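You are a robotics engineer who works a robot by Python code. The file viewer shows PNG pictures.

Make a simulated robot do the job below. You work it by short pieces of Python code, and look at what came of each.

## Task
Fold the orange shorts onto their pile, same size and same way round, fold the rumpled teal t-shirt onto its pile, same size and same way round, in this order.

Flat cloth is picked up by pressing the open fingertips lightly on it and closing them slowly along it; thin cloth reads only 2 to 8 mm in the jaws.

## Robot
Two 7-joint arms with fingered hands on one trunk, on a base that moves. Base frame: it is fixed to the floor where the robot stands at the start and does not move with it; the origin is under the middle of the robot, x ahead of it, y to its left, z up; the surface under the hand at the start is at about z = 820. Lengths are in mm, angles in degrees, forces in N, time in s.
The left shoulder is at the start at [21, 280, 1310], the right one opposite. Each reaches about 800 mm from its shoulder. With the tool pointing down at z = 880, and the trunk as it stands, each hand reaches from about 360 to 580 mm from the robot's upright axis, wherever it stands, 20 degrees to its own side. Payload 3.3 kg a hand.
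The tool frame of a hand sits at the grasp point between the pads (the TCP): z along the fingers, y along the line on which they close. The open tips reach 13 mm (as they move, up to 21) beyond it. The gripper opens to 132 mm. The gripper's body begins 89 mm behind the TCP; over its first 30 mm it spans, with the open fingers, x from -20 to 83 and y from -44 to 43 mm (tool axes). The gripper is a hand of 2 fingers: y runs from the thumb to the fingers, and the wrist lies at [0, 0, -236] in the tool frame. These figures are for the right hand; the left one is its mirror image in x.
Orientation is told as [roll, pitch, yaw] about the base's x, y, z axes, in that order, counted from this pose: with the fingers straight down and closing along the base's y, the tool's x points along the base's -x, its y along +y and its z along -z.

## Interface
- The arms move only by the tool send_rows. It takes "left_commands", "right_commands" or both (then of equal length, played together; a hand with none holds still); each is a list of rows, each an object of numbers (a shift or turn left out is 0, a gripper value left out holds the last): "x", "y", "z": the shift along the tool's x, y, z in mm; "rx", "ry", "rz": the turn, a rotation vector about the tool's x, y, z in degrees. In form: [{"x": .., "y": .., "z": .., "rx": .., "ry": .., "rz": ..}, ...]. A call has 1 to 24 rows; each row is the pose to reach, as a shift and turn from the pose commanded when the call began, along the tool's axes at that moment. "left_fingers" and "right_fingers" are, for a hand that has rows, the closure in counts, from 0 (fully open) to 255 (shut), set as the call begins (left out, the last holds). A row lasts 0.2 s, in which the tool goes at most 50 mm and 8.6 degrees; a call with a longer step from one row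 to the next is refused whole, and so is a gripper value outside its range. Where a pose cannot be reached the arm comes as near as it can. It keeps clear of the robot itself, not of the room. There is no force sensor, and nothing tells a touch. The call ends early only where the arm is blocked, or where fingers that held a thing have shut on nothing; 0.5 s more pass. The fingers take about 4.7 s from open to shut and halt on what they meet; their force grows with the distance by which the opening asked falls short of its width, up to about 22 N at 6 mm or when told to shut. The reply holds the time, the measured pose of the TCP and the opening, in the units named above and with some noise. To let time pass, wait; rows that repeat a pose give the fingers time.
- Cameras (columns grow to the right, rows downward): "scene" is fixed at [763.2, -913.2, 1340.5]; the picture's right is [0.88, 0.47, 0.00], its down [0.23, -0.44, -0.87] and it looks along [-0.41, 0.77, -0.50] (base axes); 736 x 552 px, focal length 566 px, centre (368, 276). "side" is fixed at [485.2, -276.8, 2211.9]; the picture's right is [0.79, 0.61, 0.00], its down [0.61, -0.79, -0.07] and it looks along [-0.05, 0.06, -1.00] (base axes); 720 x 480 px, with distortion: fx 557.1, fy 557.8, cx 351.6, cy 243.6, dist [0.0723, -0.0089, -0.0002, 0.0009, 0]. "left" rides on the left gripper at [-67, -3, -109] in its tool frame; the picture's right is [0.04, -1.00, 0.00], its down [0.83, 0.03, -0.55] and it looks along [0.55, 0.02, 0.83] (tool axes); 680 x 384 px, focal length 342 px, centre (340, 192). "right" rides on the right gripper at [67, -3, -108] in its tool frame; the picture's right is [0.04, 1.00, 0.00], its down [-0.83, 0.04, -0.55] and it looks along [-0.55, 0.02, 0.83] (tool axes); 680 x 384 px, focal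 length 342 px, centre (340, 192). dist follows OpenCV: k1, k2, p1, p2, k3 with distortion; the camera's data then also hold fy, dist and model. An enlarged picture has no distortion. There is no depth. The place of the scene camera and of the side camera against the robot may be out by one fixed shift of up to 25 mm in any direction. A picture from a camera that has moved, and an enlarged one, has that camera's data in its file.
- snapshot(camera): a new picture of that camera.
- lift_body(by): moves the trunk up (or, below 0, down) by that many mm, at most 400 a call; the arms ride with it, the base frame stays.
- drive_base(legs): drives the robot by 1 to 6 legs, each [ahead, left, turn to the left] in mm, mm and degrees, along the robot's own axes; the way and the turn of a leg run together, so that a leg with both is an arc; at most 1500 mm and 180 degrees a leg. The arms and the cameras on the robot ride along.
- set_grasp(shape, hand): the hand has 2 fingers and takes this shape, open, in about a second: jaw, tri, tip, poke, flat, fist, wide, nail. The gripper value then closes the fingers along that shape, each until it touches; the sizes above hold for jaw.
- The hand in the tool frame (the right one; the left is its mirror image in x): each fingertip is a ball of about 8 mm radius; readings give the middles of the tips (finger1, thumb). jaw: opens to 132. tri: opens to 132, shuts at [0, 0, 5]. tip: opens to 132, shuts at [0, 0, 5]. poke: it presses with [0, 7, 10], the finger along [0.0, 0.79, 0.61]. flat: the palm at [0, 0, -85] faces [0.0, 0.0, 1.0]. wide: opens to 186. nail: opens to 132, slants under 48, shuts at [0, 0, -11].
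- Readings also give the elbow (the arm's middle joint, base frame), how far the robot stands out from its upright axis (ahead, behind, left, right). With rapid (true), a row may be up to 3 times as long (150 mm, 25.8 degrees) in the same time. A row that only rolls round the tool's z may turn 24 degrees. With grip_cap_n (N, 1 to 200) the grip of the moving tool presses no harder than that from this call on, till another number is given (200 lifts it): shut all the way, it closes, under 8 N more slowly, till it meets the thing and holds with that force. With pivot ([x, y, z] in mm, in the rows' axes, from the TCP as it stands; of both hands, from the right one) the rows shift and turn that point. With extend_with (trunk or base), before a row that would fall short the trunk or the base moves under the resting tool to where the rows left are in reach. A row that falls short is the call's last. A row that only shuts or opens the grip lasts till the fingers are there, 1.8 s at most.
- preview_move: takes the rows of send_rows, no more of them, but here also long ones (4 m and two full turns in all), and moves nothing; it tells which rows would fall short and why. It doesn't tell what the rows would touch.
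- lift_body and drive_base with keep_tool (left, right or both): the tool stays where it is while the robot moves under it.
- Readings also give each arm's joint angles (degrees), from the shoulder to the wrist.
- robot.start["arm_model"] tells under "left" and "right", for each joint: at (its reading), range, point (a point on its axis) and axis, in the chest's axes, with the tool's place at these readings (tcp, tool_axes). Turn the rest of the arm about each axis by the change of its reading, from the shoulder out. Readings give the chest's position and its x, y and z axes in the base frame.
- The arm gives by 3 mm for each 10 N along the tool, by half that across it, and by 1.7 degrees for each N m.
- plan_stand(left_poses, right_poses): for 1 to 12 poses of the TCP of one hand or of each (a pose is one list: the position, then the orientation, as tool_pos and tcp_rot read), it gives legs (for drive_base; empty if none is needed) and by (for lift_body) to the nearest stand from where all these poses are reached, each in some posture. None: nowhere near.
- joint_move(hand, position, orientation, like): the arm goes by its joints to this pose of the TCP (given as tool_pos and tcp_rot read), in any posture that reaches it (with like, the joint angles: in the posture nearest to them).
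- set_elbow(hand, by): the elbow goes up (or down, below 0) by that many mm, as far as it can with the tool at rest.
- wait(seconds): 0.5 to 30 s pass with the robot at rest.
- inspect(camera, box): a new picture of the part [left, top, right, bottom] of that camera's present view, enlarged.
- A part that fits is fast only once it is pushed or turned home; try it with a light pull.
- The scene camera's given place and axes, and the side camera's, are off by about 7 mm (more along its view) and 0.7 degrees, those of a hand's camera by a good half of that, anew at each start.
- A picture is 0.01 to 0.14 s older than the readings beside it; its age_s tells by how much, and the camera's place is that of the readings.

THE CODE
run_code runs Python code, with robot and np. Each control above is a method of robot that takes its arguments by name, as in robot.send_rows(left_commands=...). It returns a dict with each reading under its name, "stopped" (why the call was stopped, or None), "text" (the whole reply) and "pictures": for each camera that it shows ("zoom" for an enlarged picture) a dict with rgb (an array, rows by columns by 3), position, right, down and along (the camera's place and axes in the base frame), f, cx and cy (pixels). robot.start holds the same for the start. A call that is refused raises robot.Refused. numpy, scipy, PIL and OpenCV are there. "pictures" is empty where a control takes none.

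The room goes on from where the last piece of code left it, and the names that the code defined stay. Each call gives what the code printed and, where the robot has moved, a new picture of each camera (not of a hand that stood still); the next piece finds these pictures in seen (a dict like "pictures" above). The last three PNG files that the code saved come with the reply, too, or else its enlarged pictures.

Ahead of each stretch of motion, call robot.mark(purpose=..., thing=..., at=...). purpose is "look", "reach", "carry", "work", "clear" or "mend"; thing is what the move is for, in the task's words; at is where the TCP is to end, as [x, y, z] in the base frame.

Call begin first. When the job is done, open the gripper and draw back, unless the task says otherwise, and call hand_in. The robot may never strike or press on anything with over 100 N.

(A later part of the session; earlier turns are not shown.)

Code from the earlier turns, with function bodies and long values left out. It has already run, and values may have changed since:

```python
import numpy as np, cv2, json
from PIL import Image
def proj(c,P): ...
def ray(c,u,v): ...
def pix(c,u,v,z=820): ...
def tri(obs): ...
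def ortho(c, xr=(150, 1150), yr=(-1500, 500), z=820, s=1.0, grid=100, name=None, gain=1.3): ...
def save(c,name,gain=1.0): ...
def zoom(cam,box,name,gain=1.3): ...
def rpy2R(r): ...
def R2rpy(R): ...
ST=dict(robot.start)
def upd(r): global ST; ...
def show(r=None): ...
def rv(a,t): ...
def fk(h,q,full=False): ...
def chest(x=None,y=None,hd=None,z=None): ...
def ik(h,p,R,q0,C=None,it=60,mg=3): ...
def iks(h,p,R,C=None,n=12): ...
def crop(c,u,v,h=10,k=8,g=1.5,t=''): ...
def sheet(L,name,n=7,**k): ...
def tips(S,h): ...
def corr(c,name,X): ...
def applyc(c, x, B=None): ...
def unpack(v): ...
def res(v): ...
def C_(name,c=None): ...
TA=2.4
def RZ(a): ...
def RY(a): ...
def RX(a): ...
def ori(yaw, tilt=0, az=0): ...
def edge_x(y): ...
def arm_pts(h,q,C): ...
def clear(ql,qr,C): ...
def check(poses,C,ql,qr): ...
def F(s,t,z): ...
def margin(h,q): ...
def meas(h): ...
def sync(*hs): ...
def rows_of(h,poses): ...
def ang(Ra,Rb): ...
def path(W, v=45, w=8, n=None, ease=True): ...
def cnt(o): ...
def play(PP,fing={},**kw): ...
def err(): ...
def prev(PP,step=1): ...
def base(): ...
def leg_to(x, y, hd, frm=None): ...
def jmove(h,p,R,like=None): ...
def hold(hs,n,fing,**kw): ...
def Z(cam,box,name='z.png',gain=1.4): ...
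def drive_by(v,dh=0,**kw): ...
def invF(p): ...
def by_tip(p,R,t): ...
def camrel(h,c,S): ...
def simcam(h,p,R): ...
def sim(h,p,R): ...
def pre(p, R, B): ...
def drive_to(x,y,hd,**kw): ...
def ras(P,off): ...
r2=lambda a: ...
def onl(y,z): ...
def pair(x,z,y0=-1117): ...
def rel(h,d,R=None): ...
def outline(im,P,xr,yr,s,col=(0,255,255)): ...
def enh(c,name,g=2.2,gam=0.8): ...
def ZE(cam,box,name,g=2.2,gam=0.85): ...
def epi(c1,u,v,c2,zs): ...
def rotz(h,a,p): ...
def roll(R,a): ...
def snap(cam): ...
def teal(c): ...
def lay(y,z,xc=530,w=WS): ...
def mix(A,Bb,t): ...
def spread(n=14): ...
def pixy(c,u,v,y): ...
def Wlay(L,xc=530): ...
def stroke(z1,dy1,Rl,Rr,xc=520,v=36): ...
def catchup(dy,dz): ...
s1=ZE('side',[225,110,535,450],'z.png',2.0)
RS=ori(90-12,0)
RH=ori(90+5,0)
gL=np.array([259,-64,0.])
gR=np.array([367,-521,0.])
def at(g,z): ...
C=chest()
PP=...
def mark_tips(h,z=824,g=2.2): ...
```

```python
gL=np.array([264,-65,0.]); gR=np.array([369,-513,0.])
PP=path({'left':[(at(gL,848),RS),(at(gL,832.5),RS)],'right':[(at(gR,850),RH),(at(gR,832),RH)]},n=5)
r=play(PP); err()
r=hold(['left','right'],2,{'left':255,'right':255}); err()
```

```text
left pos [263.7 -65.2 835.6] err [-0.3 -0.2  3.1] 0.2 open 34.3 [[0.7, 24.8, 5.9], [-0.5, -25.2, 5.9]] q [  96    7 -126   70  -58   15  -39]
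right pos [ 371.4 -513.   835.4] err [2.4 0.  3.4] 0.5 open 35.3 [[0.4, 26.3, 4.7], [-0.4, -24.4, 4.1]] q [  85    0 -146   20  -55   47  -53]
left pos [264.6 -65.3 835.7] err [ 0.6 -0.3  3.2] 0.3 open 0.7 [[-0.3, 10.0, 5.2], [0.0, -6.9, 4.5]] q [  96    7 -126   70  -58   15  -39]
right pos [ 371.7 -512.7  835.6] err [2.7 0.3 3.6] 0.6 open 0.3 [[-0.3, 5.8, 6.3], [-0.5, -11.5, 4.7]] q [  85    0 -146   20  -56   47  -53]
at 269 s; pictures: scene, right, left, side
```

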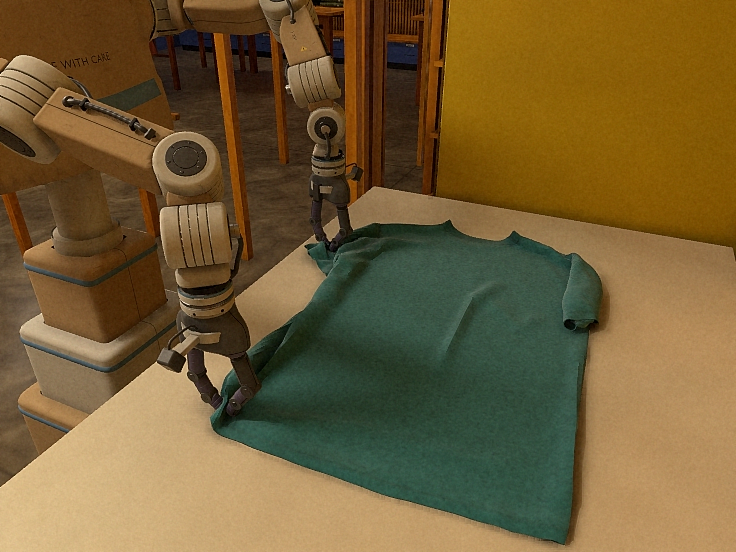

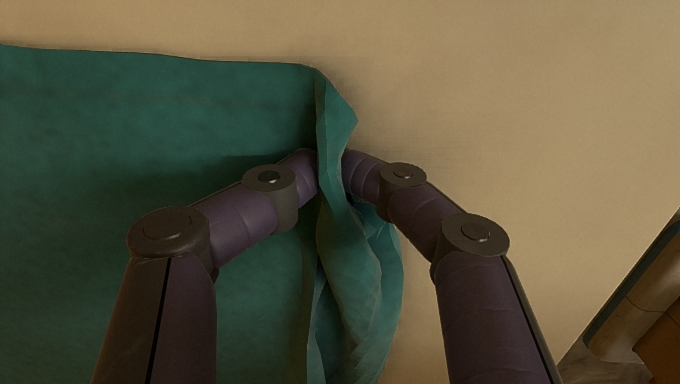

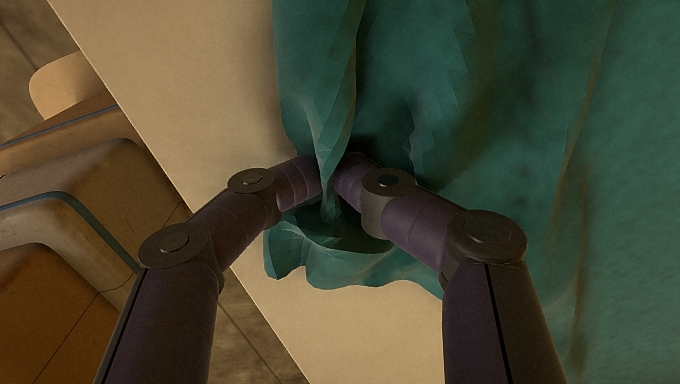

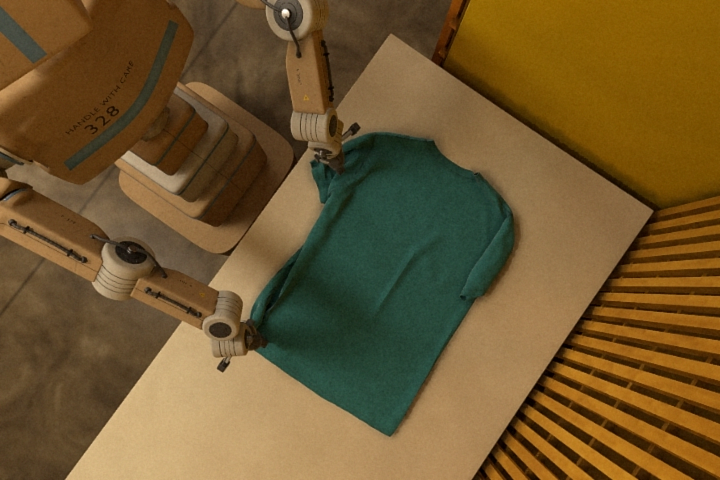

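```python
robot.mark(purpose='work',thing='teal t-shirt',at=[105,-45,880])
PP=path({'left':[((240,-58,865),RS),((105,-42,880),ori(86,0))],'right':[((350,-515,860),RH),((195,-524,872),ori(92,0))]},v=25)
r=prev(PP)
if 'every row' in r['text']: r=play(PP); err()
s1=ZE('side',[170,80,500,440],'z.png',2.0)
ortho(s1,xr=(50,750),yr=(-650,250),z=826,s=1.3,grid=50,name='a.png',gain=2.2)
s2=ZE('scene',[60,180,560,552],'b.png',3.0)
```

```text
every row is in reach
left fingertips at the last pose, as now bent (base frame): [[94.0, -42.0, 875.0], [111.0, -43.0, 876.0]]
right fingertips at the last pose, as now bent (base frame): [[188.0, -524.0, 867.0], [205.0, -523.0, 869.0]]
left pos [104.1 -42.6 880.6] err [-0.9 -0.6  0.6] 0.2 open 0.7 [[-0.3, 10.0, 5.2], [0.0, -6.9, 4.5]] q [ 102   26 -117  124  -66   -4   -2]
right pos [ 194.  -524.3  872.9] err [-1.  -0.3  0.9] 0.2 open 0.0 [[-0.3, 5.8, 6.3], [-0.5, -11.5, 4.7]] q [  95   40 -110  108  -73   -2  -22]
at 271 s; pictures: scene, right, left, side, z.png, a.png, b.png
```

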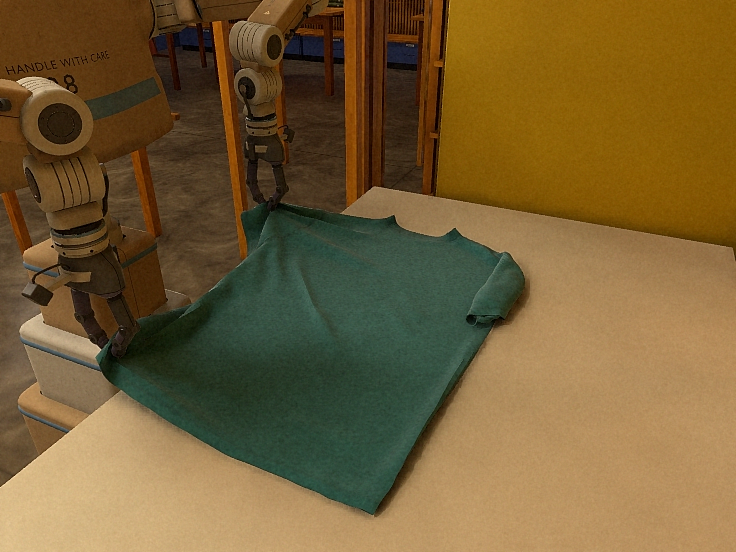

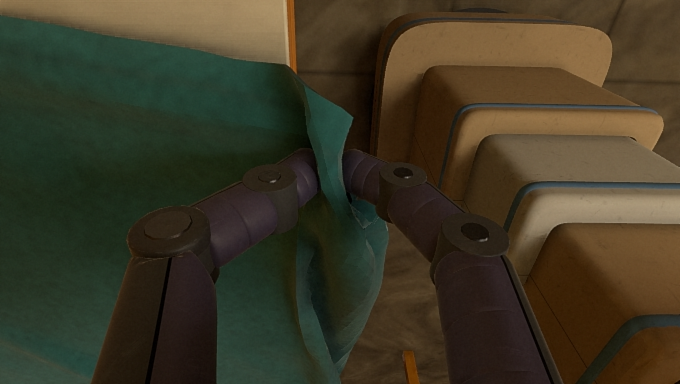

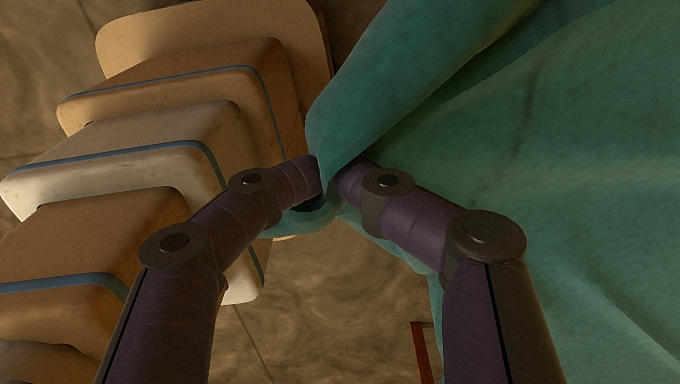

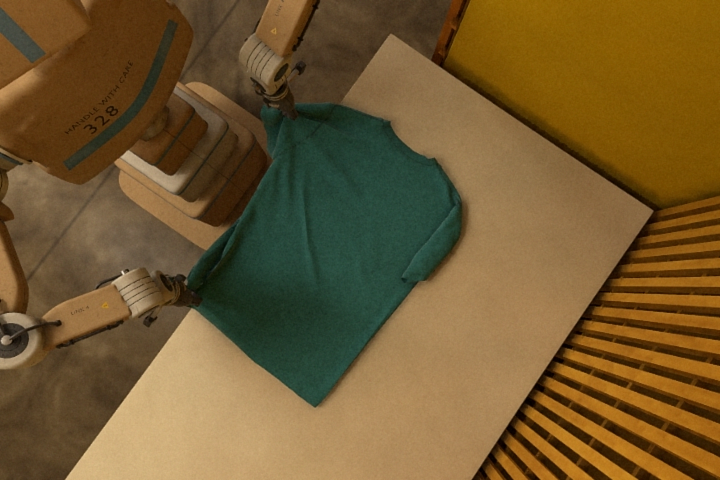

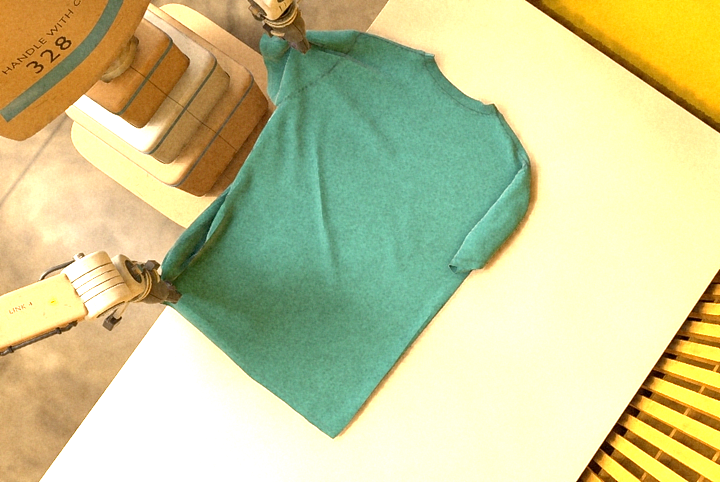

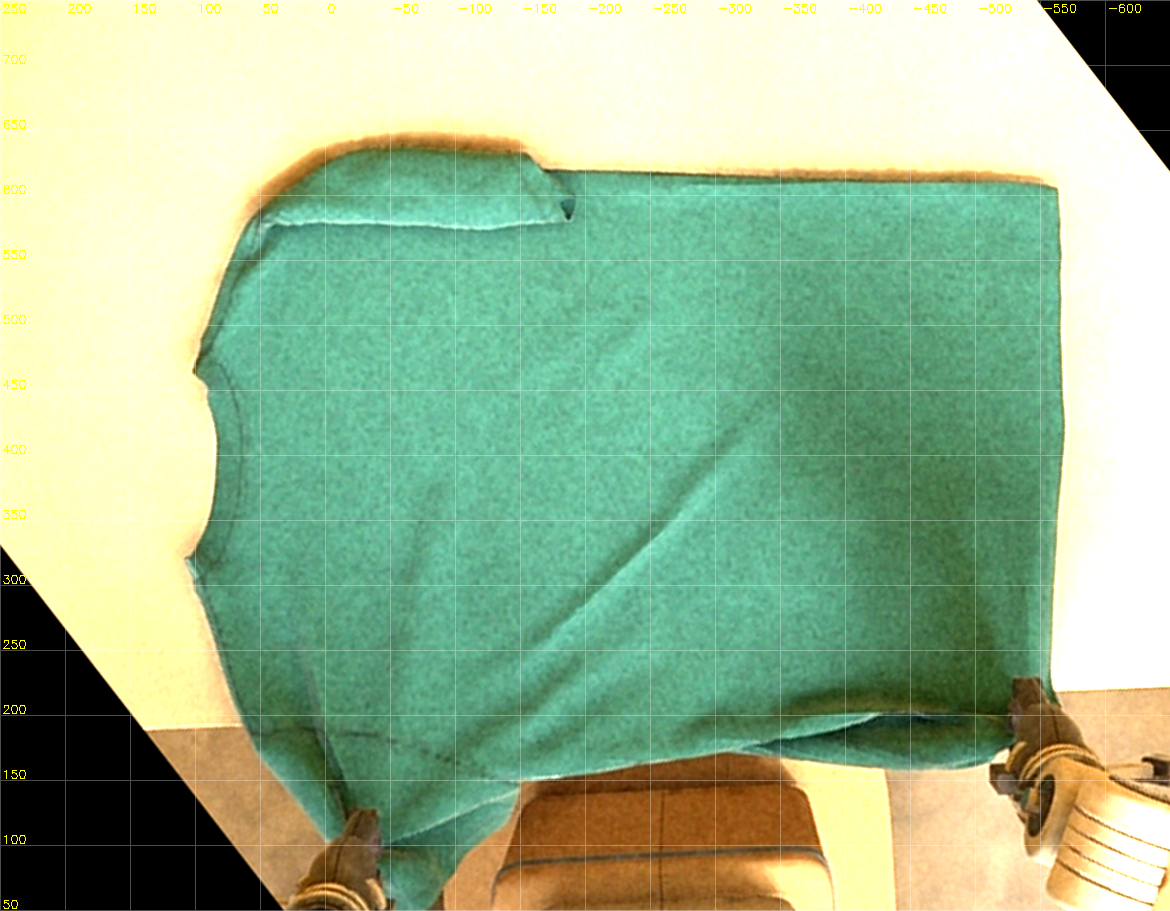

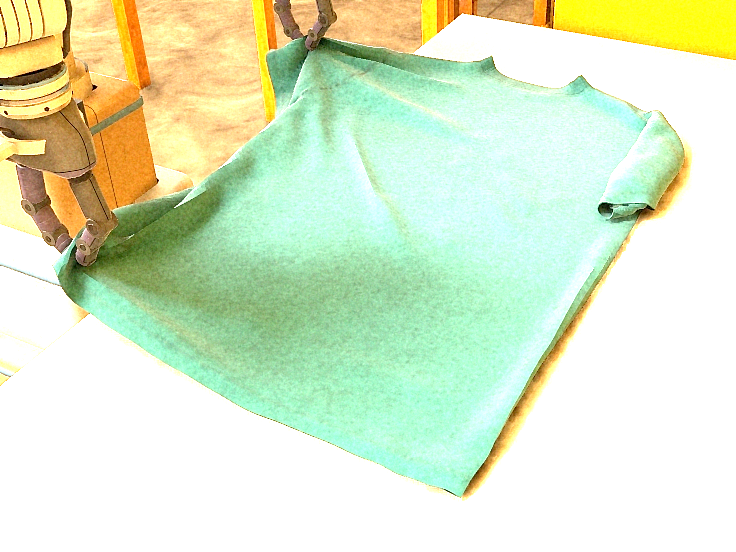

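```python
robot.mark(purpose='work',thing='teal t-shirt',at=[392,-45,848])
RL1=ori(88,0); RR1=ori(90,0)
PP=path({'left':[((122,-42,912),RL1),((165,-42,945),RL1)],'right':[((198,-524,874),RR1),((203,-524,876),RR1)]},v=28)
r=play(PP)
r=drive_by([85,0,0]); err()
PP=path({'left':[((320,-42,935),RL1),((370,-42,885),RL1),((388,-42,850),RL1)],'right':[((292,-524,866),RR1),((296,-524,856),RR1),((298,-524,846),RR1)]},v=28)
r=prev(PP)
if 'every row' in r['text']: r=play(PP); err()
s1=ZE('side',[170,80,500,440],'z.png',2.0)
ortho(s1,xr=(150,700),yr=(-650,200),z=826,s=1.4,grid=50,name='a.png',gain=2.2)
s2=ZE('scene',[60,180,560,552],'b.png',3.0)
```

```text
left pos [245.1 -40.8 946.7] err [0. 0. 0.] 0.0 open 0.7 [[-0.3, 10.0, 5.2], [0.0, -6.9, 4.5]] q [ 112   25 -113  113  -70   11   -9]
right pos [ 284.5 -522.9  877.7] err [0. 0. 0.] 0.0 open 0.0 [[-0.3, 5.8, 6.3], [-0.5, -11.5, 4.7]] q [  99   39 -114  107  -71    0  -20]
every row is in reach
left fingertips at the last pose, as now bent (base frame): [[380.0, -42.0, 844.0], [397.0, -42.0, 845.0]]
right fingertips at the last pose, as now bent (base frame): [[294.0, -523.0, 839.0], [311.0, -523.0, 841.0]]
left pos [390.2 -42.4 849.1] err [ 2.2 -0.4 -0.9] 0.2 open 0.7 [[-0.3, 10.0, 5.2], [0.0, -6.9, 4.5]] q [  94    3 -128   50  -61   25  -42]
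right pos [ 300.3 -523.2  845.4] err [ 2.3  0.8 -0.6] 0.4 open 0.0 [[-0.3, 5.8, 6.3], [-0.5, -11.5, 4.7]] q [  95   37 -115  100  -67   -1  -25]
at 278 s; pictures: scene, right, left, side, z.png, a.png, b.png
```

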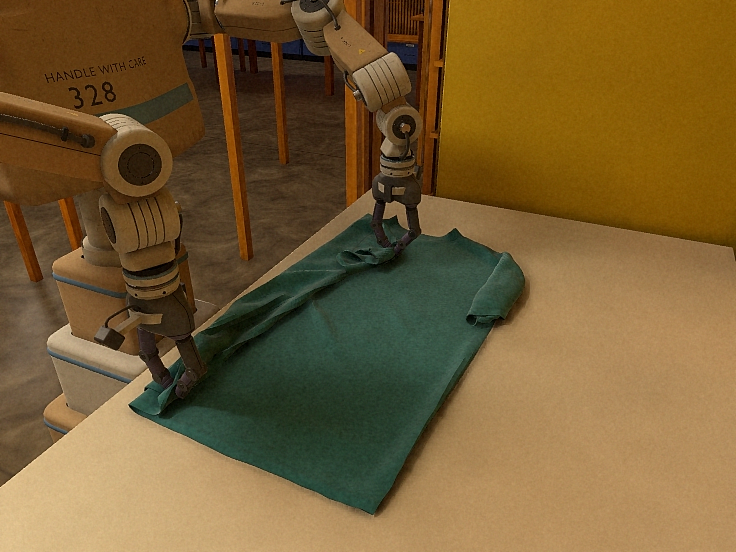

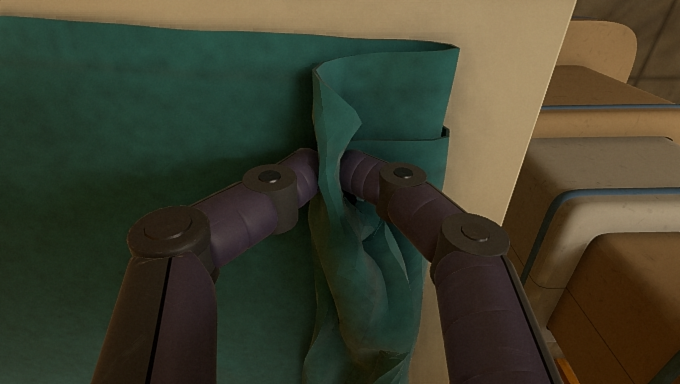

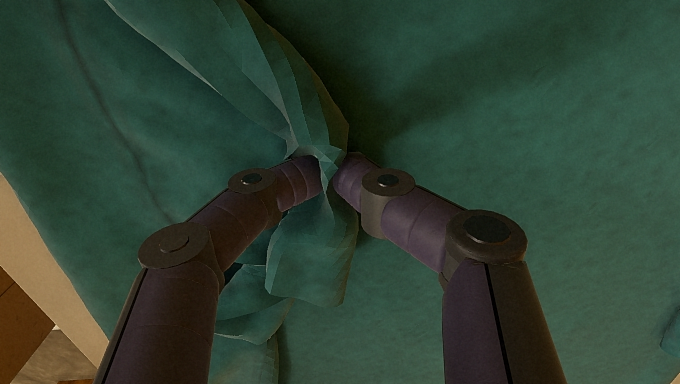

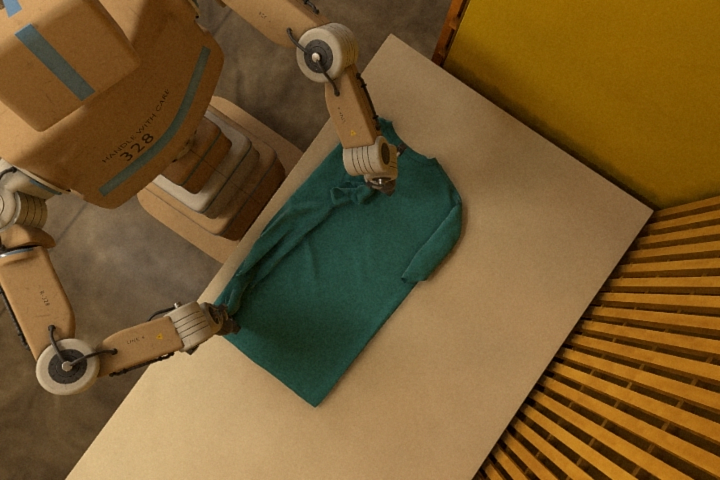

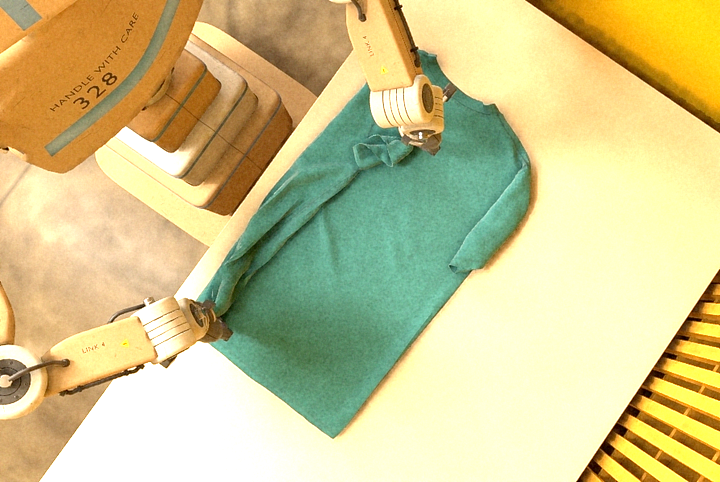

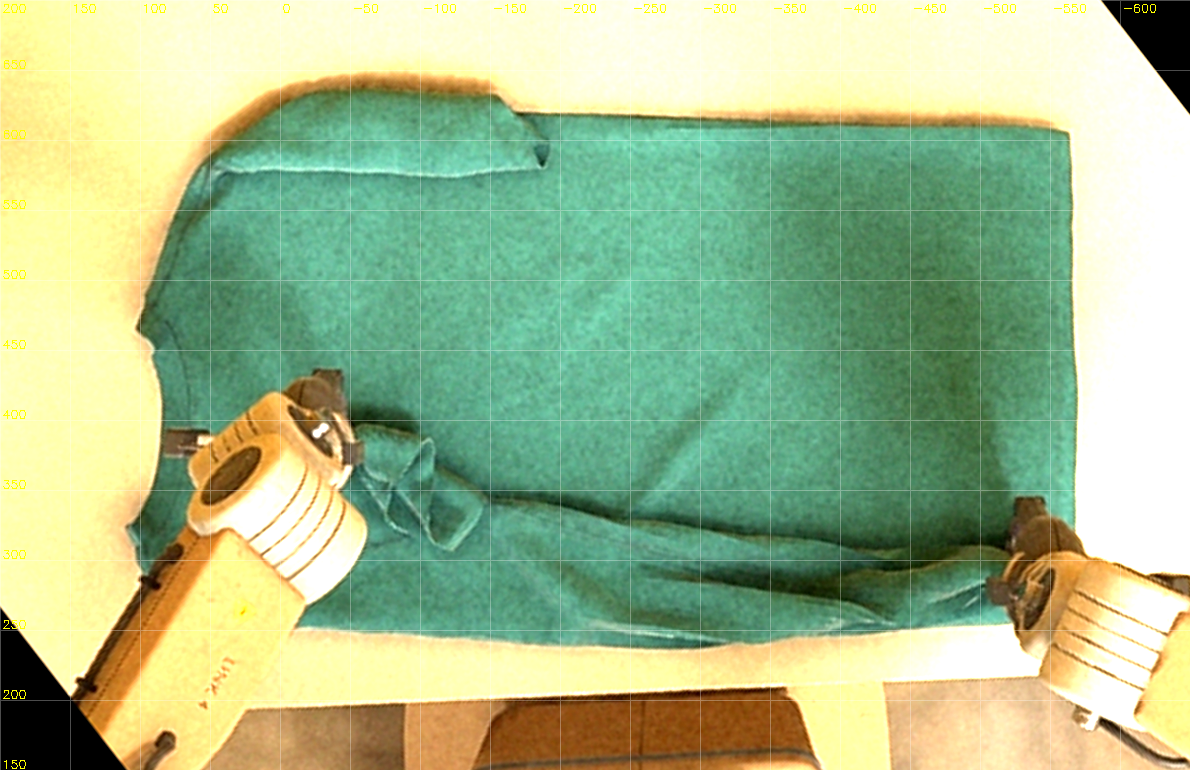

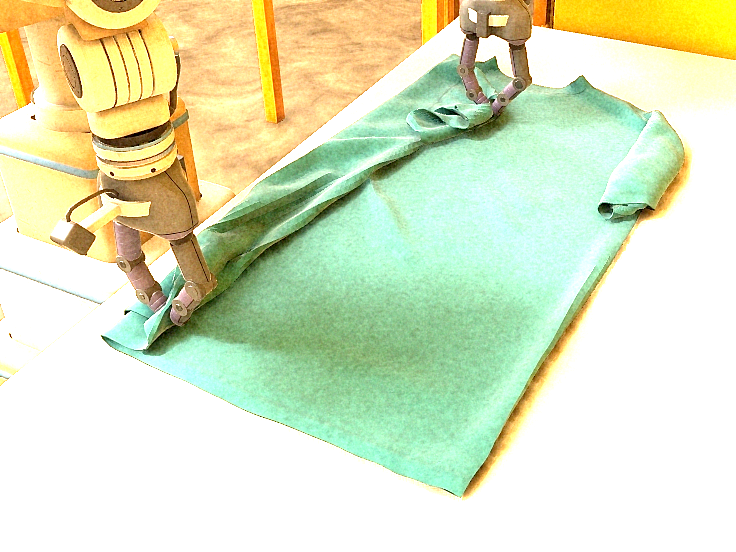

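```python
robot.mark(purpose='clear',thing='teal t-shirt',at=[440,-42,930])
PP={h:[rel(h,d) for d in([1,0,0],[3,0,0],[6,0,0],[10,0,1],[14,0,2],[18,0,5],[26,0,14],[38,0,28],[50,0,50],[58,0,80])] for h in('left','right')}
PP['left']=[(p,mix(RL1,ori(88,12,0),max(0,i-4)/5)) for i,(p,R) in enumerate(PP['left'])]
r=prev(PP)
if 'every row' in r['text']: r=play(PP,{'left':cnt(40),'right':cnt(40)}); err()
s1=ZE('side',[170,80,500,440],'z.png',2.0)
ortho(s1,xr=(150,700),yr=(-650,200),z=826,s=1.4,grid=50,name='a.png',gain=2.2)
s2=ZE('scene',[110,180,540,530],'b.png',3.0)
```

```text
every row is in reach
left fingertips at the last pose, as now bent (base frame): [[439.0, -42.0, 922.0], [456.0, -42.0, 927.0]]
right fingertips at the last pose, as now bent (base frame): [[352.0, -523.0, 919.0], [369.0, -523.0, 921.0]]
left pos [448.1 -42.  928.8] err [ 2.1  0.  -1.2] 0.1 open 41.2 [[0.2, 27.5, 5.1], [1.0, -29.0, 4.2]] q [ 103    6 -124   56  -60   18  -40]
right pos [ 358.3 -522.9  925. ] err [ 2.3  1.1 -1. ] 0.2 open 39.6 [[-0.3, 27.4, 4.7], [-0.1, -28.2, 5.0]] q [ 107   30 -118   87  -72   14  -31]
at 282 s; pictures: scene, right, left, side, z.png, a.png, b.png
```

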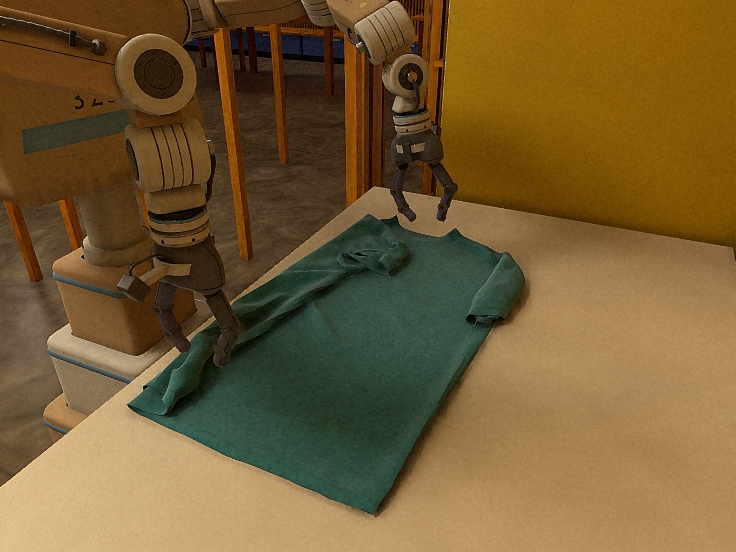

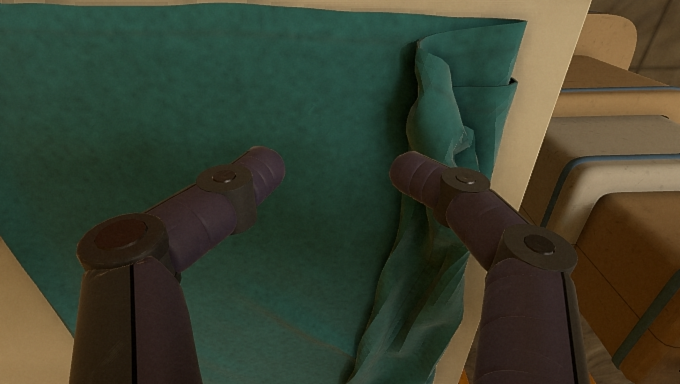

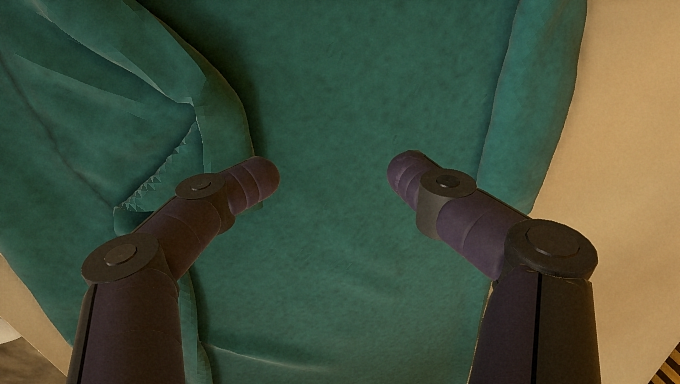

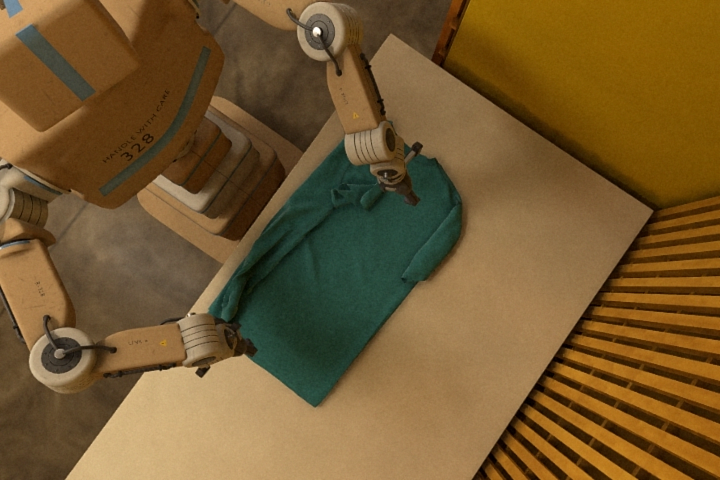

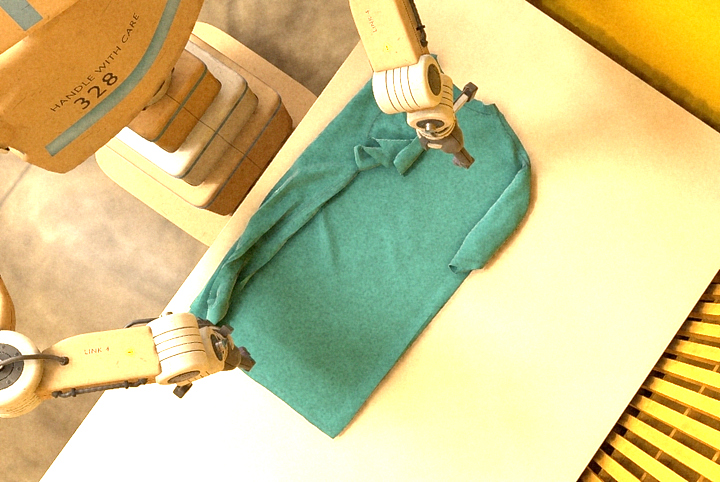

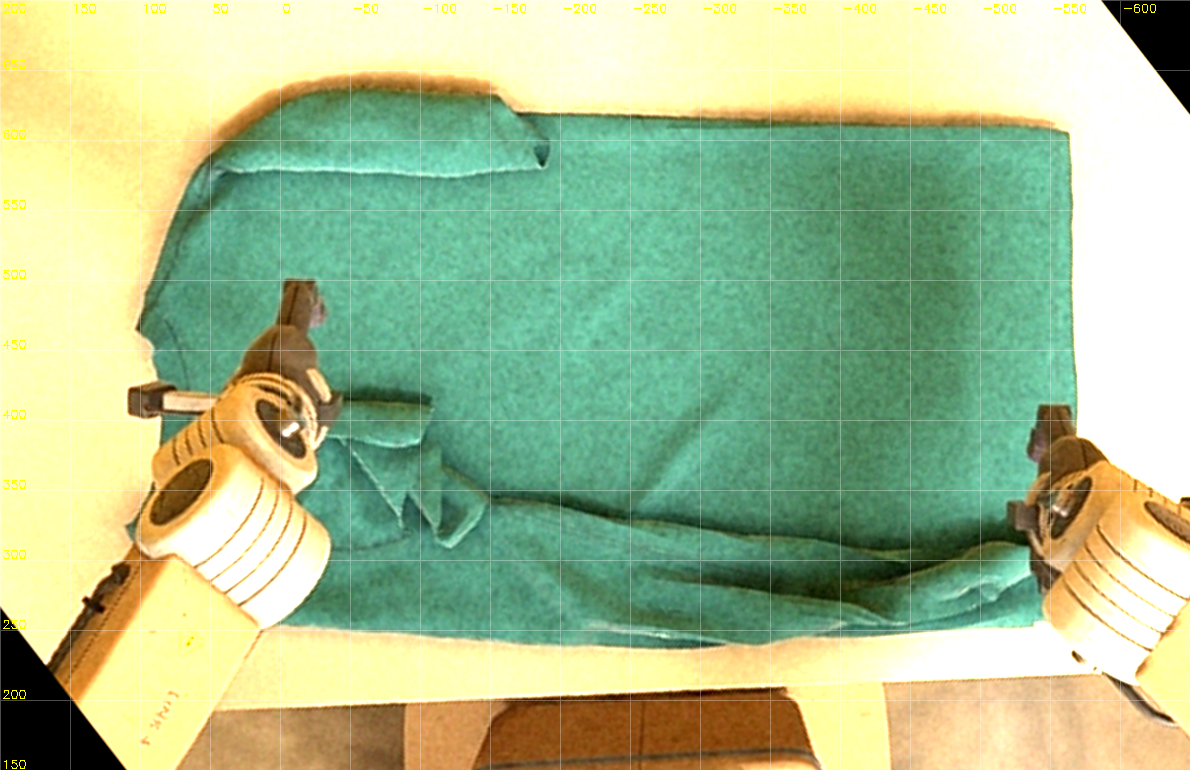

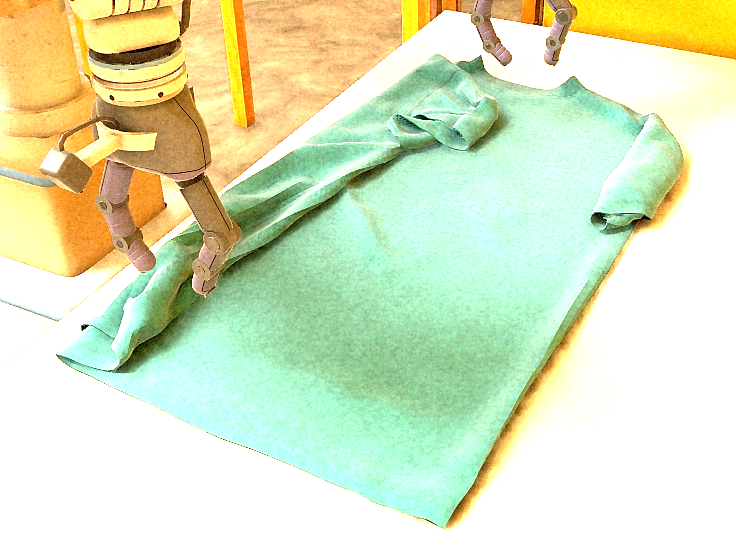

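```python
g1=ZE('right',[330,0,600,200],'a.png',3.4)
g2=ZE('scene',[115,300,275,430],'b.png',3.6)
g3=ZE('right',[300,180,620,384],'c.png',3.4)
```

```text
at 282 s; pictures: a.png, b.png, c.png
```

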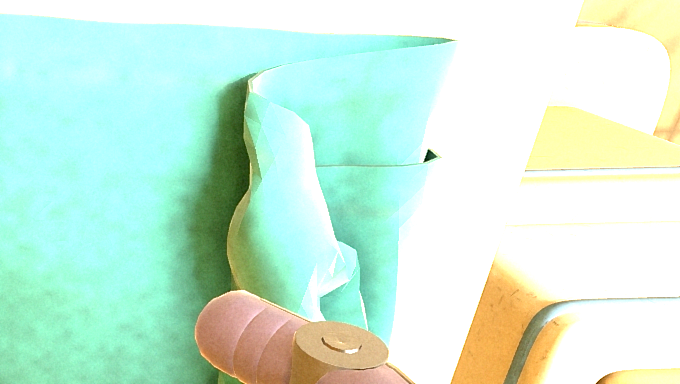

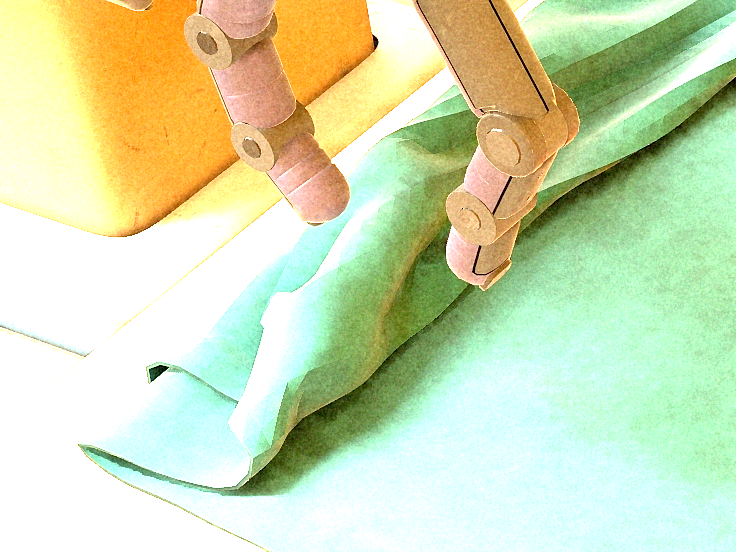

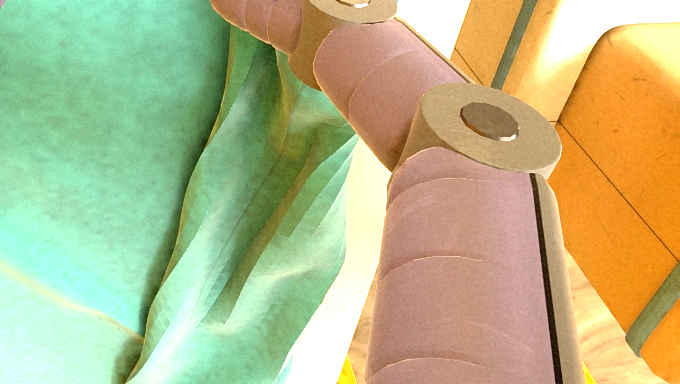

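```python
robot.mark(purpose='reach',thing='teal t-shirt',at=[620,-35,835])
r=drive_to(80,-275,TA)
RS=ori(89,0); RH=ori(89,0)
gL=np.array([617,-38,0.]); gR=np.array([597,-512,0.])
PP=path({'left':[(at(gL,872),RS)],'right':[(at(gR,865),RH)]})
r=prev(PP)
if 'every row' in r['text']:
    r=play(PP,{'left':cnt(30),'right':cnt(28)}); err()
    Image.fromarray(np.vstack([mark_tips('left'),mark_tips('right')])).save('a.png')
```

```text
base [  79.8 -274.     2.6]
left hand would fall short: row 4 (row 4: joint 3 at its end (1 is at the shoulder); short by 11.0 mm and 2.0 degrees; another posture of the arm reaches the last pose; with extend_with the robot looks for a place from which the rows are in reach)
left fingertips at the last pose, as now bent (base frame): [[589.0, -38.0, 867.0], [646.0, -39.0, 868.0]]
right fingertips at the last pose, as now bent (base frame): [[569.0, -512.0, 860.0], [625.0, -513.0, 860.0]]
at 284 s; pictures: scene, right, left, side
```

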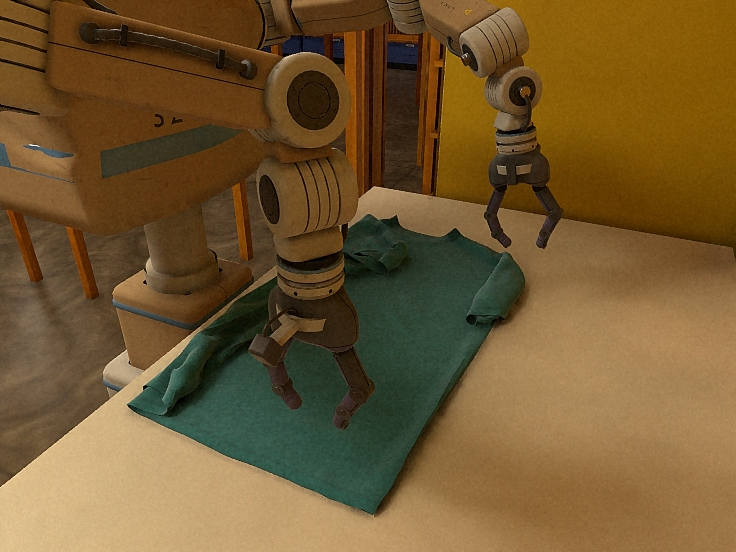

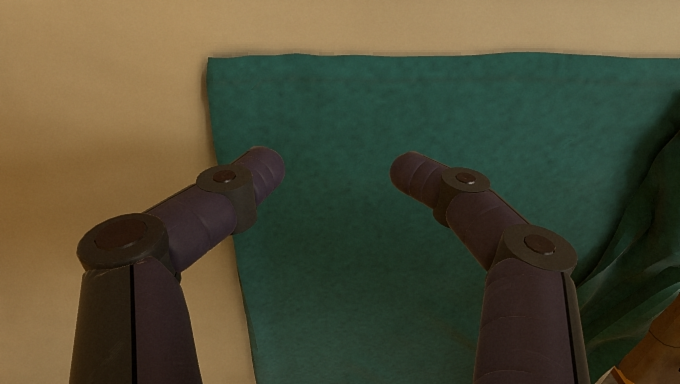

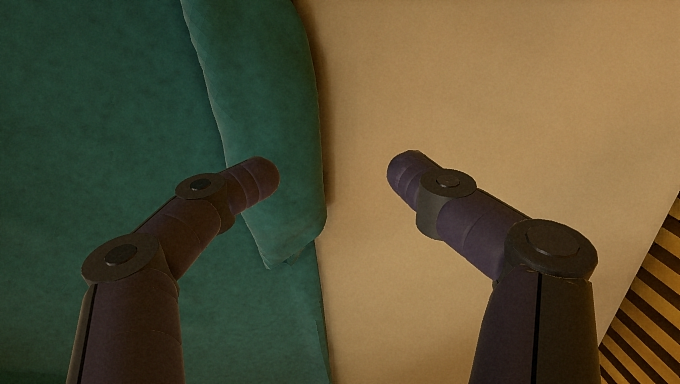

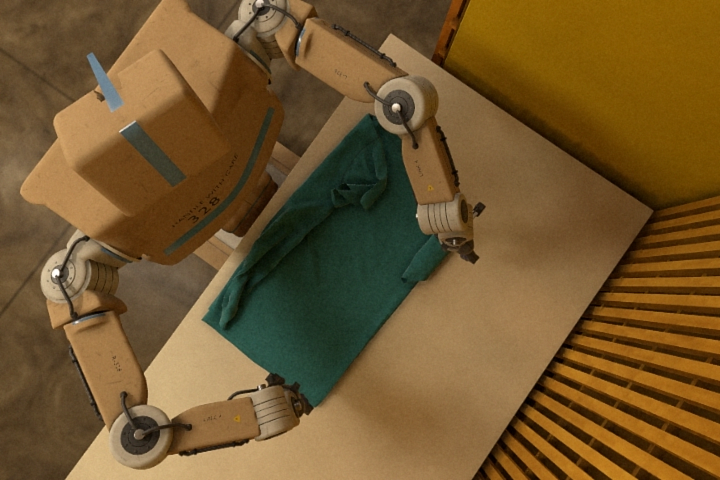

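```python
r=upd(robot.lift_body(by=-50)); sync(); err()
for tl_ in(0,2,4):
    RS=ori(89,tl_,0)
    PP=path({'left':[(at(gL,870),RS),(at(gL,833),RS)],'right':[(at(gR,865),RH),(at(gR,833),RH)]}); r=prev(PP)
    if 'every row' in r['text']:
        PP=path({'left':[(at(gL,870),RS)],'right':[(at(gR,862),RH)]},n=4)
        r=play(PP,{'left':cnt(30),'right':cnt(28)}); err(); print(tl_)
        Image.fromarray(np.vstack([mark_tips('left'),mark_tips('right')])).save('a.png'); break
```

```text
left pos [627.  -63.4 879.8] err [0. 0. 0.] 0.0 open 41.2 [[0.2, 27.5, 5.1], [1.0, -29.0, 4.2]] q [ 100    8 -111   53  -69   10  -48]
right pos [ 530.8 -544.4  875.8] err [0. 0. 0.] 0.0 open 39.6 [[-0.3, 27.4, 4.7], [-0.1, -28.2, 5.0]] q [  99   33 -100   85  -84    6  -36]
left hand would fall short: row 3, 4 (row 3: joint 3 at its end (1 is at the shoulder); short by 10.0 mm and 1.0 degrees; another posture of the arm reaches the last pose; with extend_with the robot looks for a place from which the rows are in reach)
left fingertips at the last pose, as now bent (base frame): [[589.0, -38.0, 827.0], [646.0, -39.0, 828.0]]
right fingertips at the last pose, as now bent (base frame): [[570.0, -511.0, 828.0], [625.0, -512.0, 828.0]]
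every row is in reach
left fingertips at the last pose, as now bent (base frame): [[589.0, -38.0, 826.0], [646.0, -39.0, 829.0]]
right fingertips at the last pose, as now bent (base frame): [[570.0, -511.0, 828.0], [625.0, -512.0, 828.0]]
left pos [617.2 -39.  868.6] err [ 0.2 -1.  -1.4] 0.3 open 30.4 [[-0.4, 22.9, 5.0], [0.2, -23.5, 5.6]] q [  97   -6 -139   25  -68   45  -55]
right pos [ 597.2 -512.2  860.9] err [ 0.2 -0.2 -1.1] 0.2 open 26.4 [[0.0, 22.5, 6.5], [0.2, -21.8, 4.5]] q [ 101   14 -118   55  -73   22  -45]
2
at 288 s; pictures: scene, right, left, side, a.png
```

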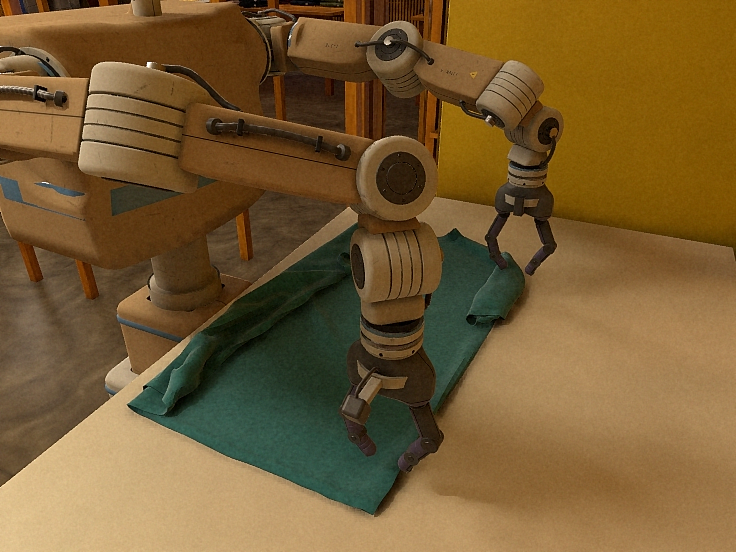

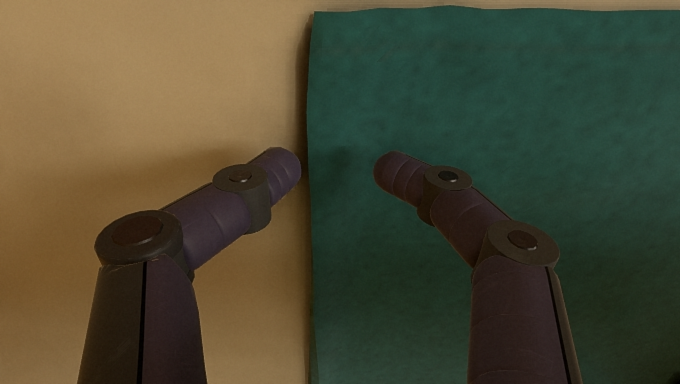

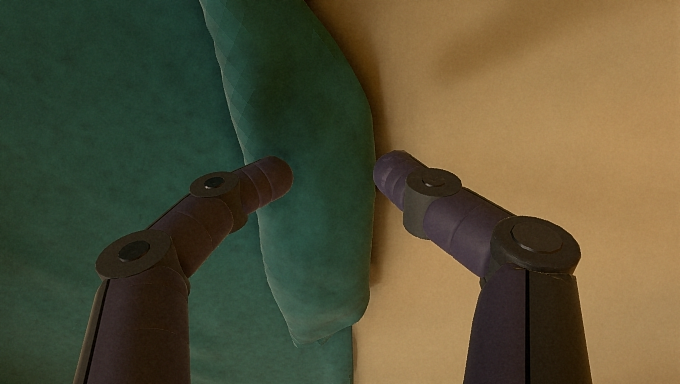

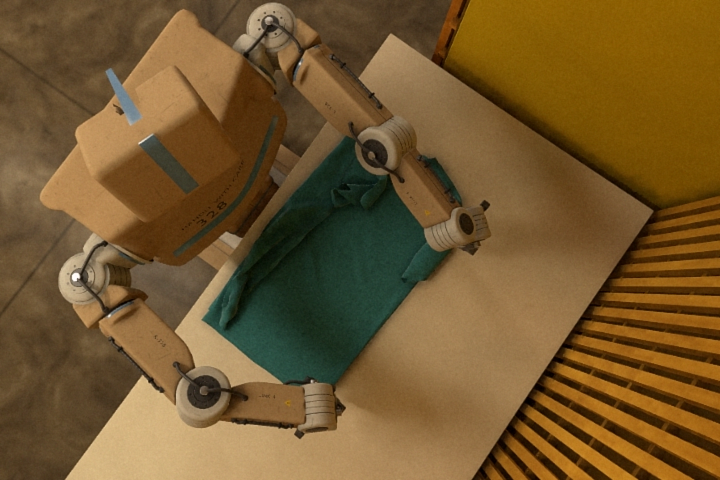

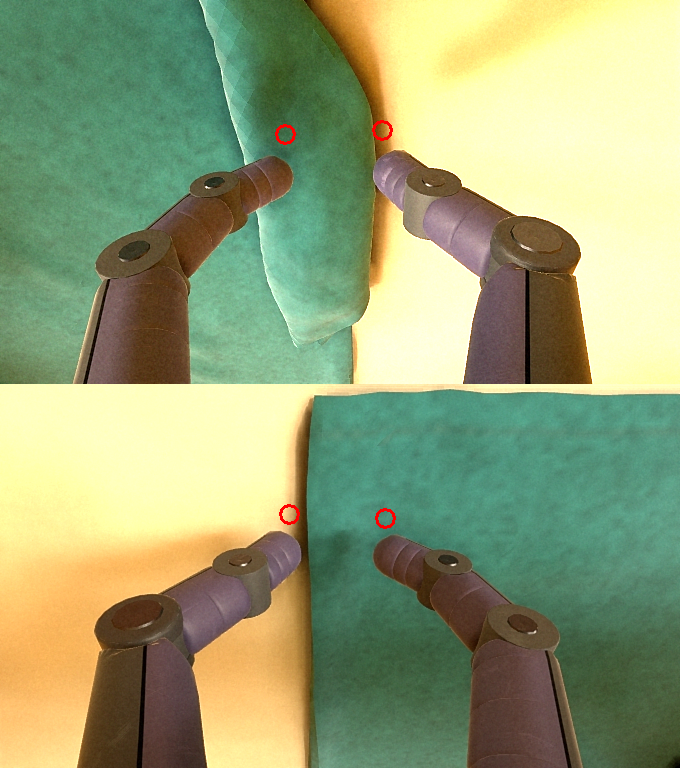

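```python
gL=np.array([615,-36,0.]); gR=np.array([594,-520,0.])
PP=path({'left':[(at(gL,850),RS),(at(gL,835),RS)],'right':[(at(gR,848),RH),(at(gR,833),RH)]},n=5)
r=play(PP); err()
r=hold(['left','right'],2,{'left':255,'right':255}); err()
```

```text
left pos [613.9 -36.4 837.2] err [-1.1 -0.4  2.2] 0.3 open 31.4 [[0.2, 21.6, 4.6], [0.2, -23.5, 5.6]] q [  92   -6 -140   22  -64   44  -54]
right pos [ 593.1 -519.8  835.2] err [-0.9  0.2  2.2] 0.3 open 28.1 [[-0.6, 21.7, 4.8], [0.2, -21.8, 4.5]] q [  98   15 -119   54  -70   20  -46]
left pos [614.6 -36.6 835.9] err [-0.4 -0.6  0.9] 0.3 open 5.3 [[-0.3, 14.5, 2.7], [0.0, -2.8, 4.4]] q [  92   -6 -139   22  -65   44  -54]
right pos [ 593.8 -519.3  834.8] err [-0.2  0.7  1.8] 0.3 open 3.0 [[-0.1, 13.1, 4.0], [-0.1, -4.0, 4.3]] q [  98   15 -119   54  -70   20  -46]
at 291 s; pictures: scene, right, left, side
```

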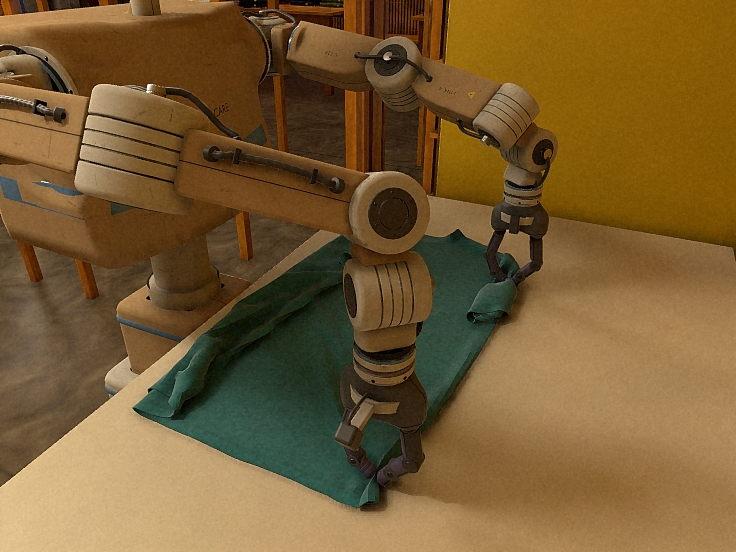

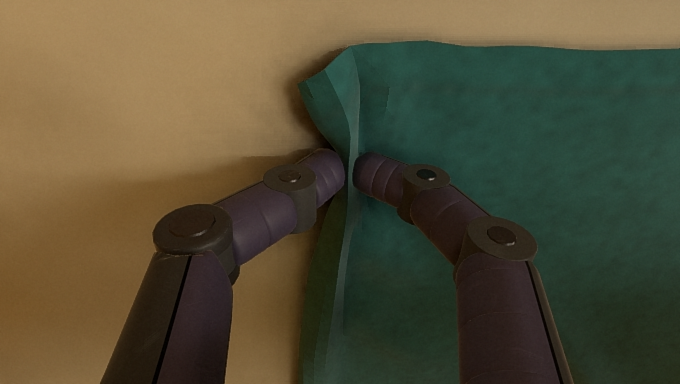

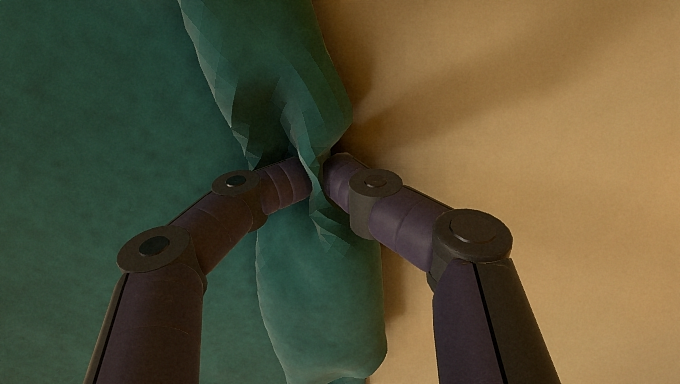

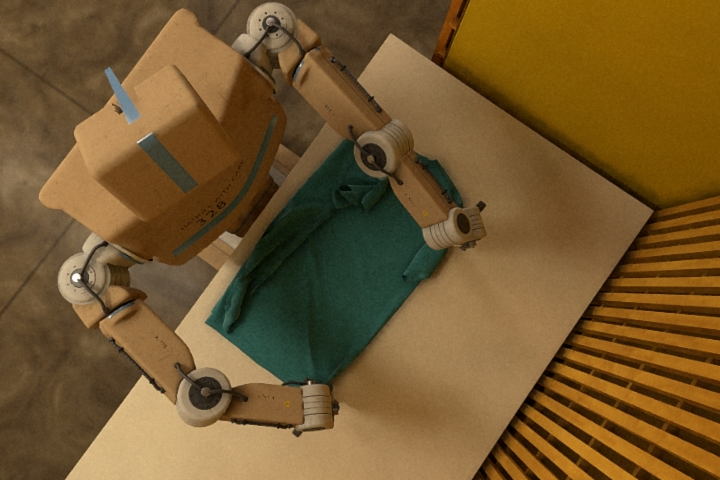

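```python
robot.mark(purpose='work',thing='teal t-shirt',at=[468,-36,860])
PP=path({'left':[((598,-36,870),ori(89,3,0)),((550,-36,905),ori(89,8,0)),((497,-36,895),ori(89,18,0)),((470,-36,864),ori(89,24,0))],
         'right':[((582,-520,862),ori(89,2,0)),((540,-520,888),ori(89,8,0)),((495,-520,878),ori(89,18,0)),((470,-520,852),ori(89,24,0))]},v=25)
r=prev(PP)
if 'every row' in r['text']: r=play(PP); err()
s1=ZE('side',[170,80,500,440],'z.png',2.0)
ortho(s1,xr=(150,700),yr=(-650,200),z=826,s=1.4,grid=50,name='a.png',gain=2.2)
s2=ZE('scene',[110,180,540,530],'b.png',3.0)
```

```text
every row is in reach
left fingertips at the last pose, as now bent (base frame): [[458.0, -37.0, 855.0], [474.0, -37.0, 861.0]]
right fingertips at the last pose, as now bent (base frame): [[460.0, -520.0, 843.0], [476.0, -520.0, 850.0]]
left pos [469.7 -36.4 862.8] err [-0.3 -0.4 -1.2] 0.3 open 5.0 [[-0.5, 13.2, 3.6], [0.0, -2.8, 4.4]] q [ 105   32 -116  126  -68  -25   -2]
right pos [ 470.9 -520.2  852.2] err [ 0.9 -0.2  0.2] 0.4 open 3.0 [[-0.5, 12.5, 3.5], [-0.1, -4.0, 4.3]] q [ 103   39 -116  131  -71  -29    3]
at 295 s; pictures: scene, right, left, side, z.png, a.png, b.png
```

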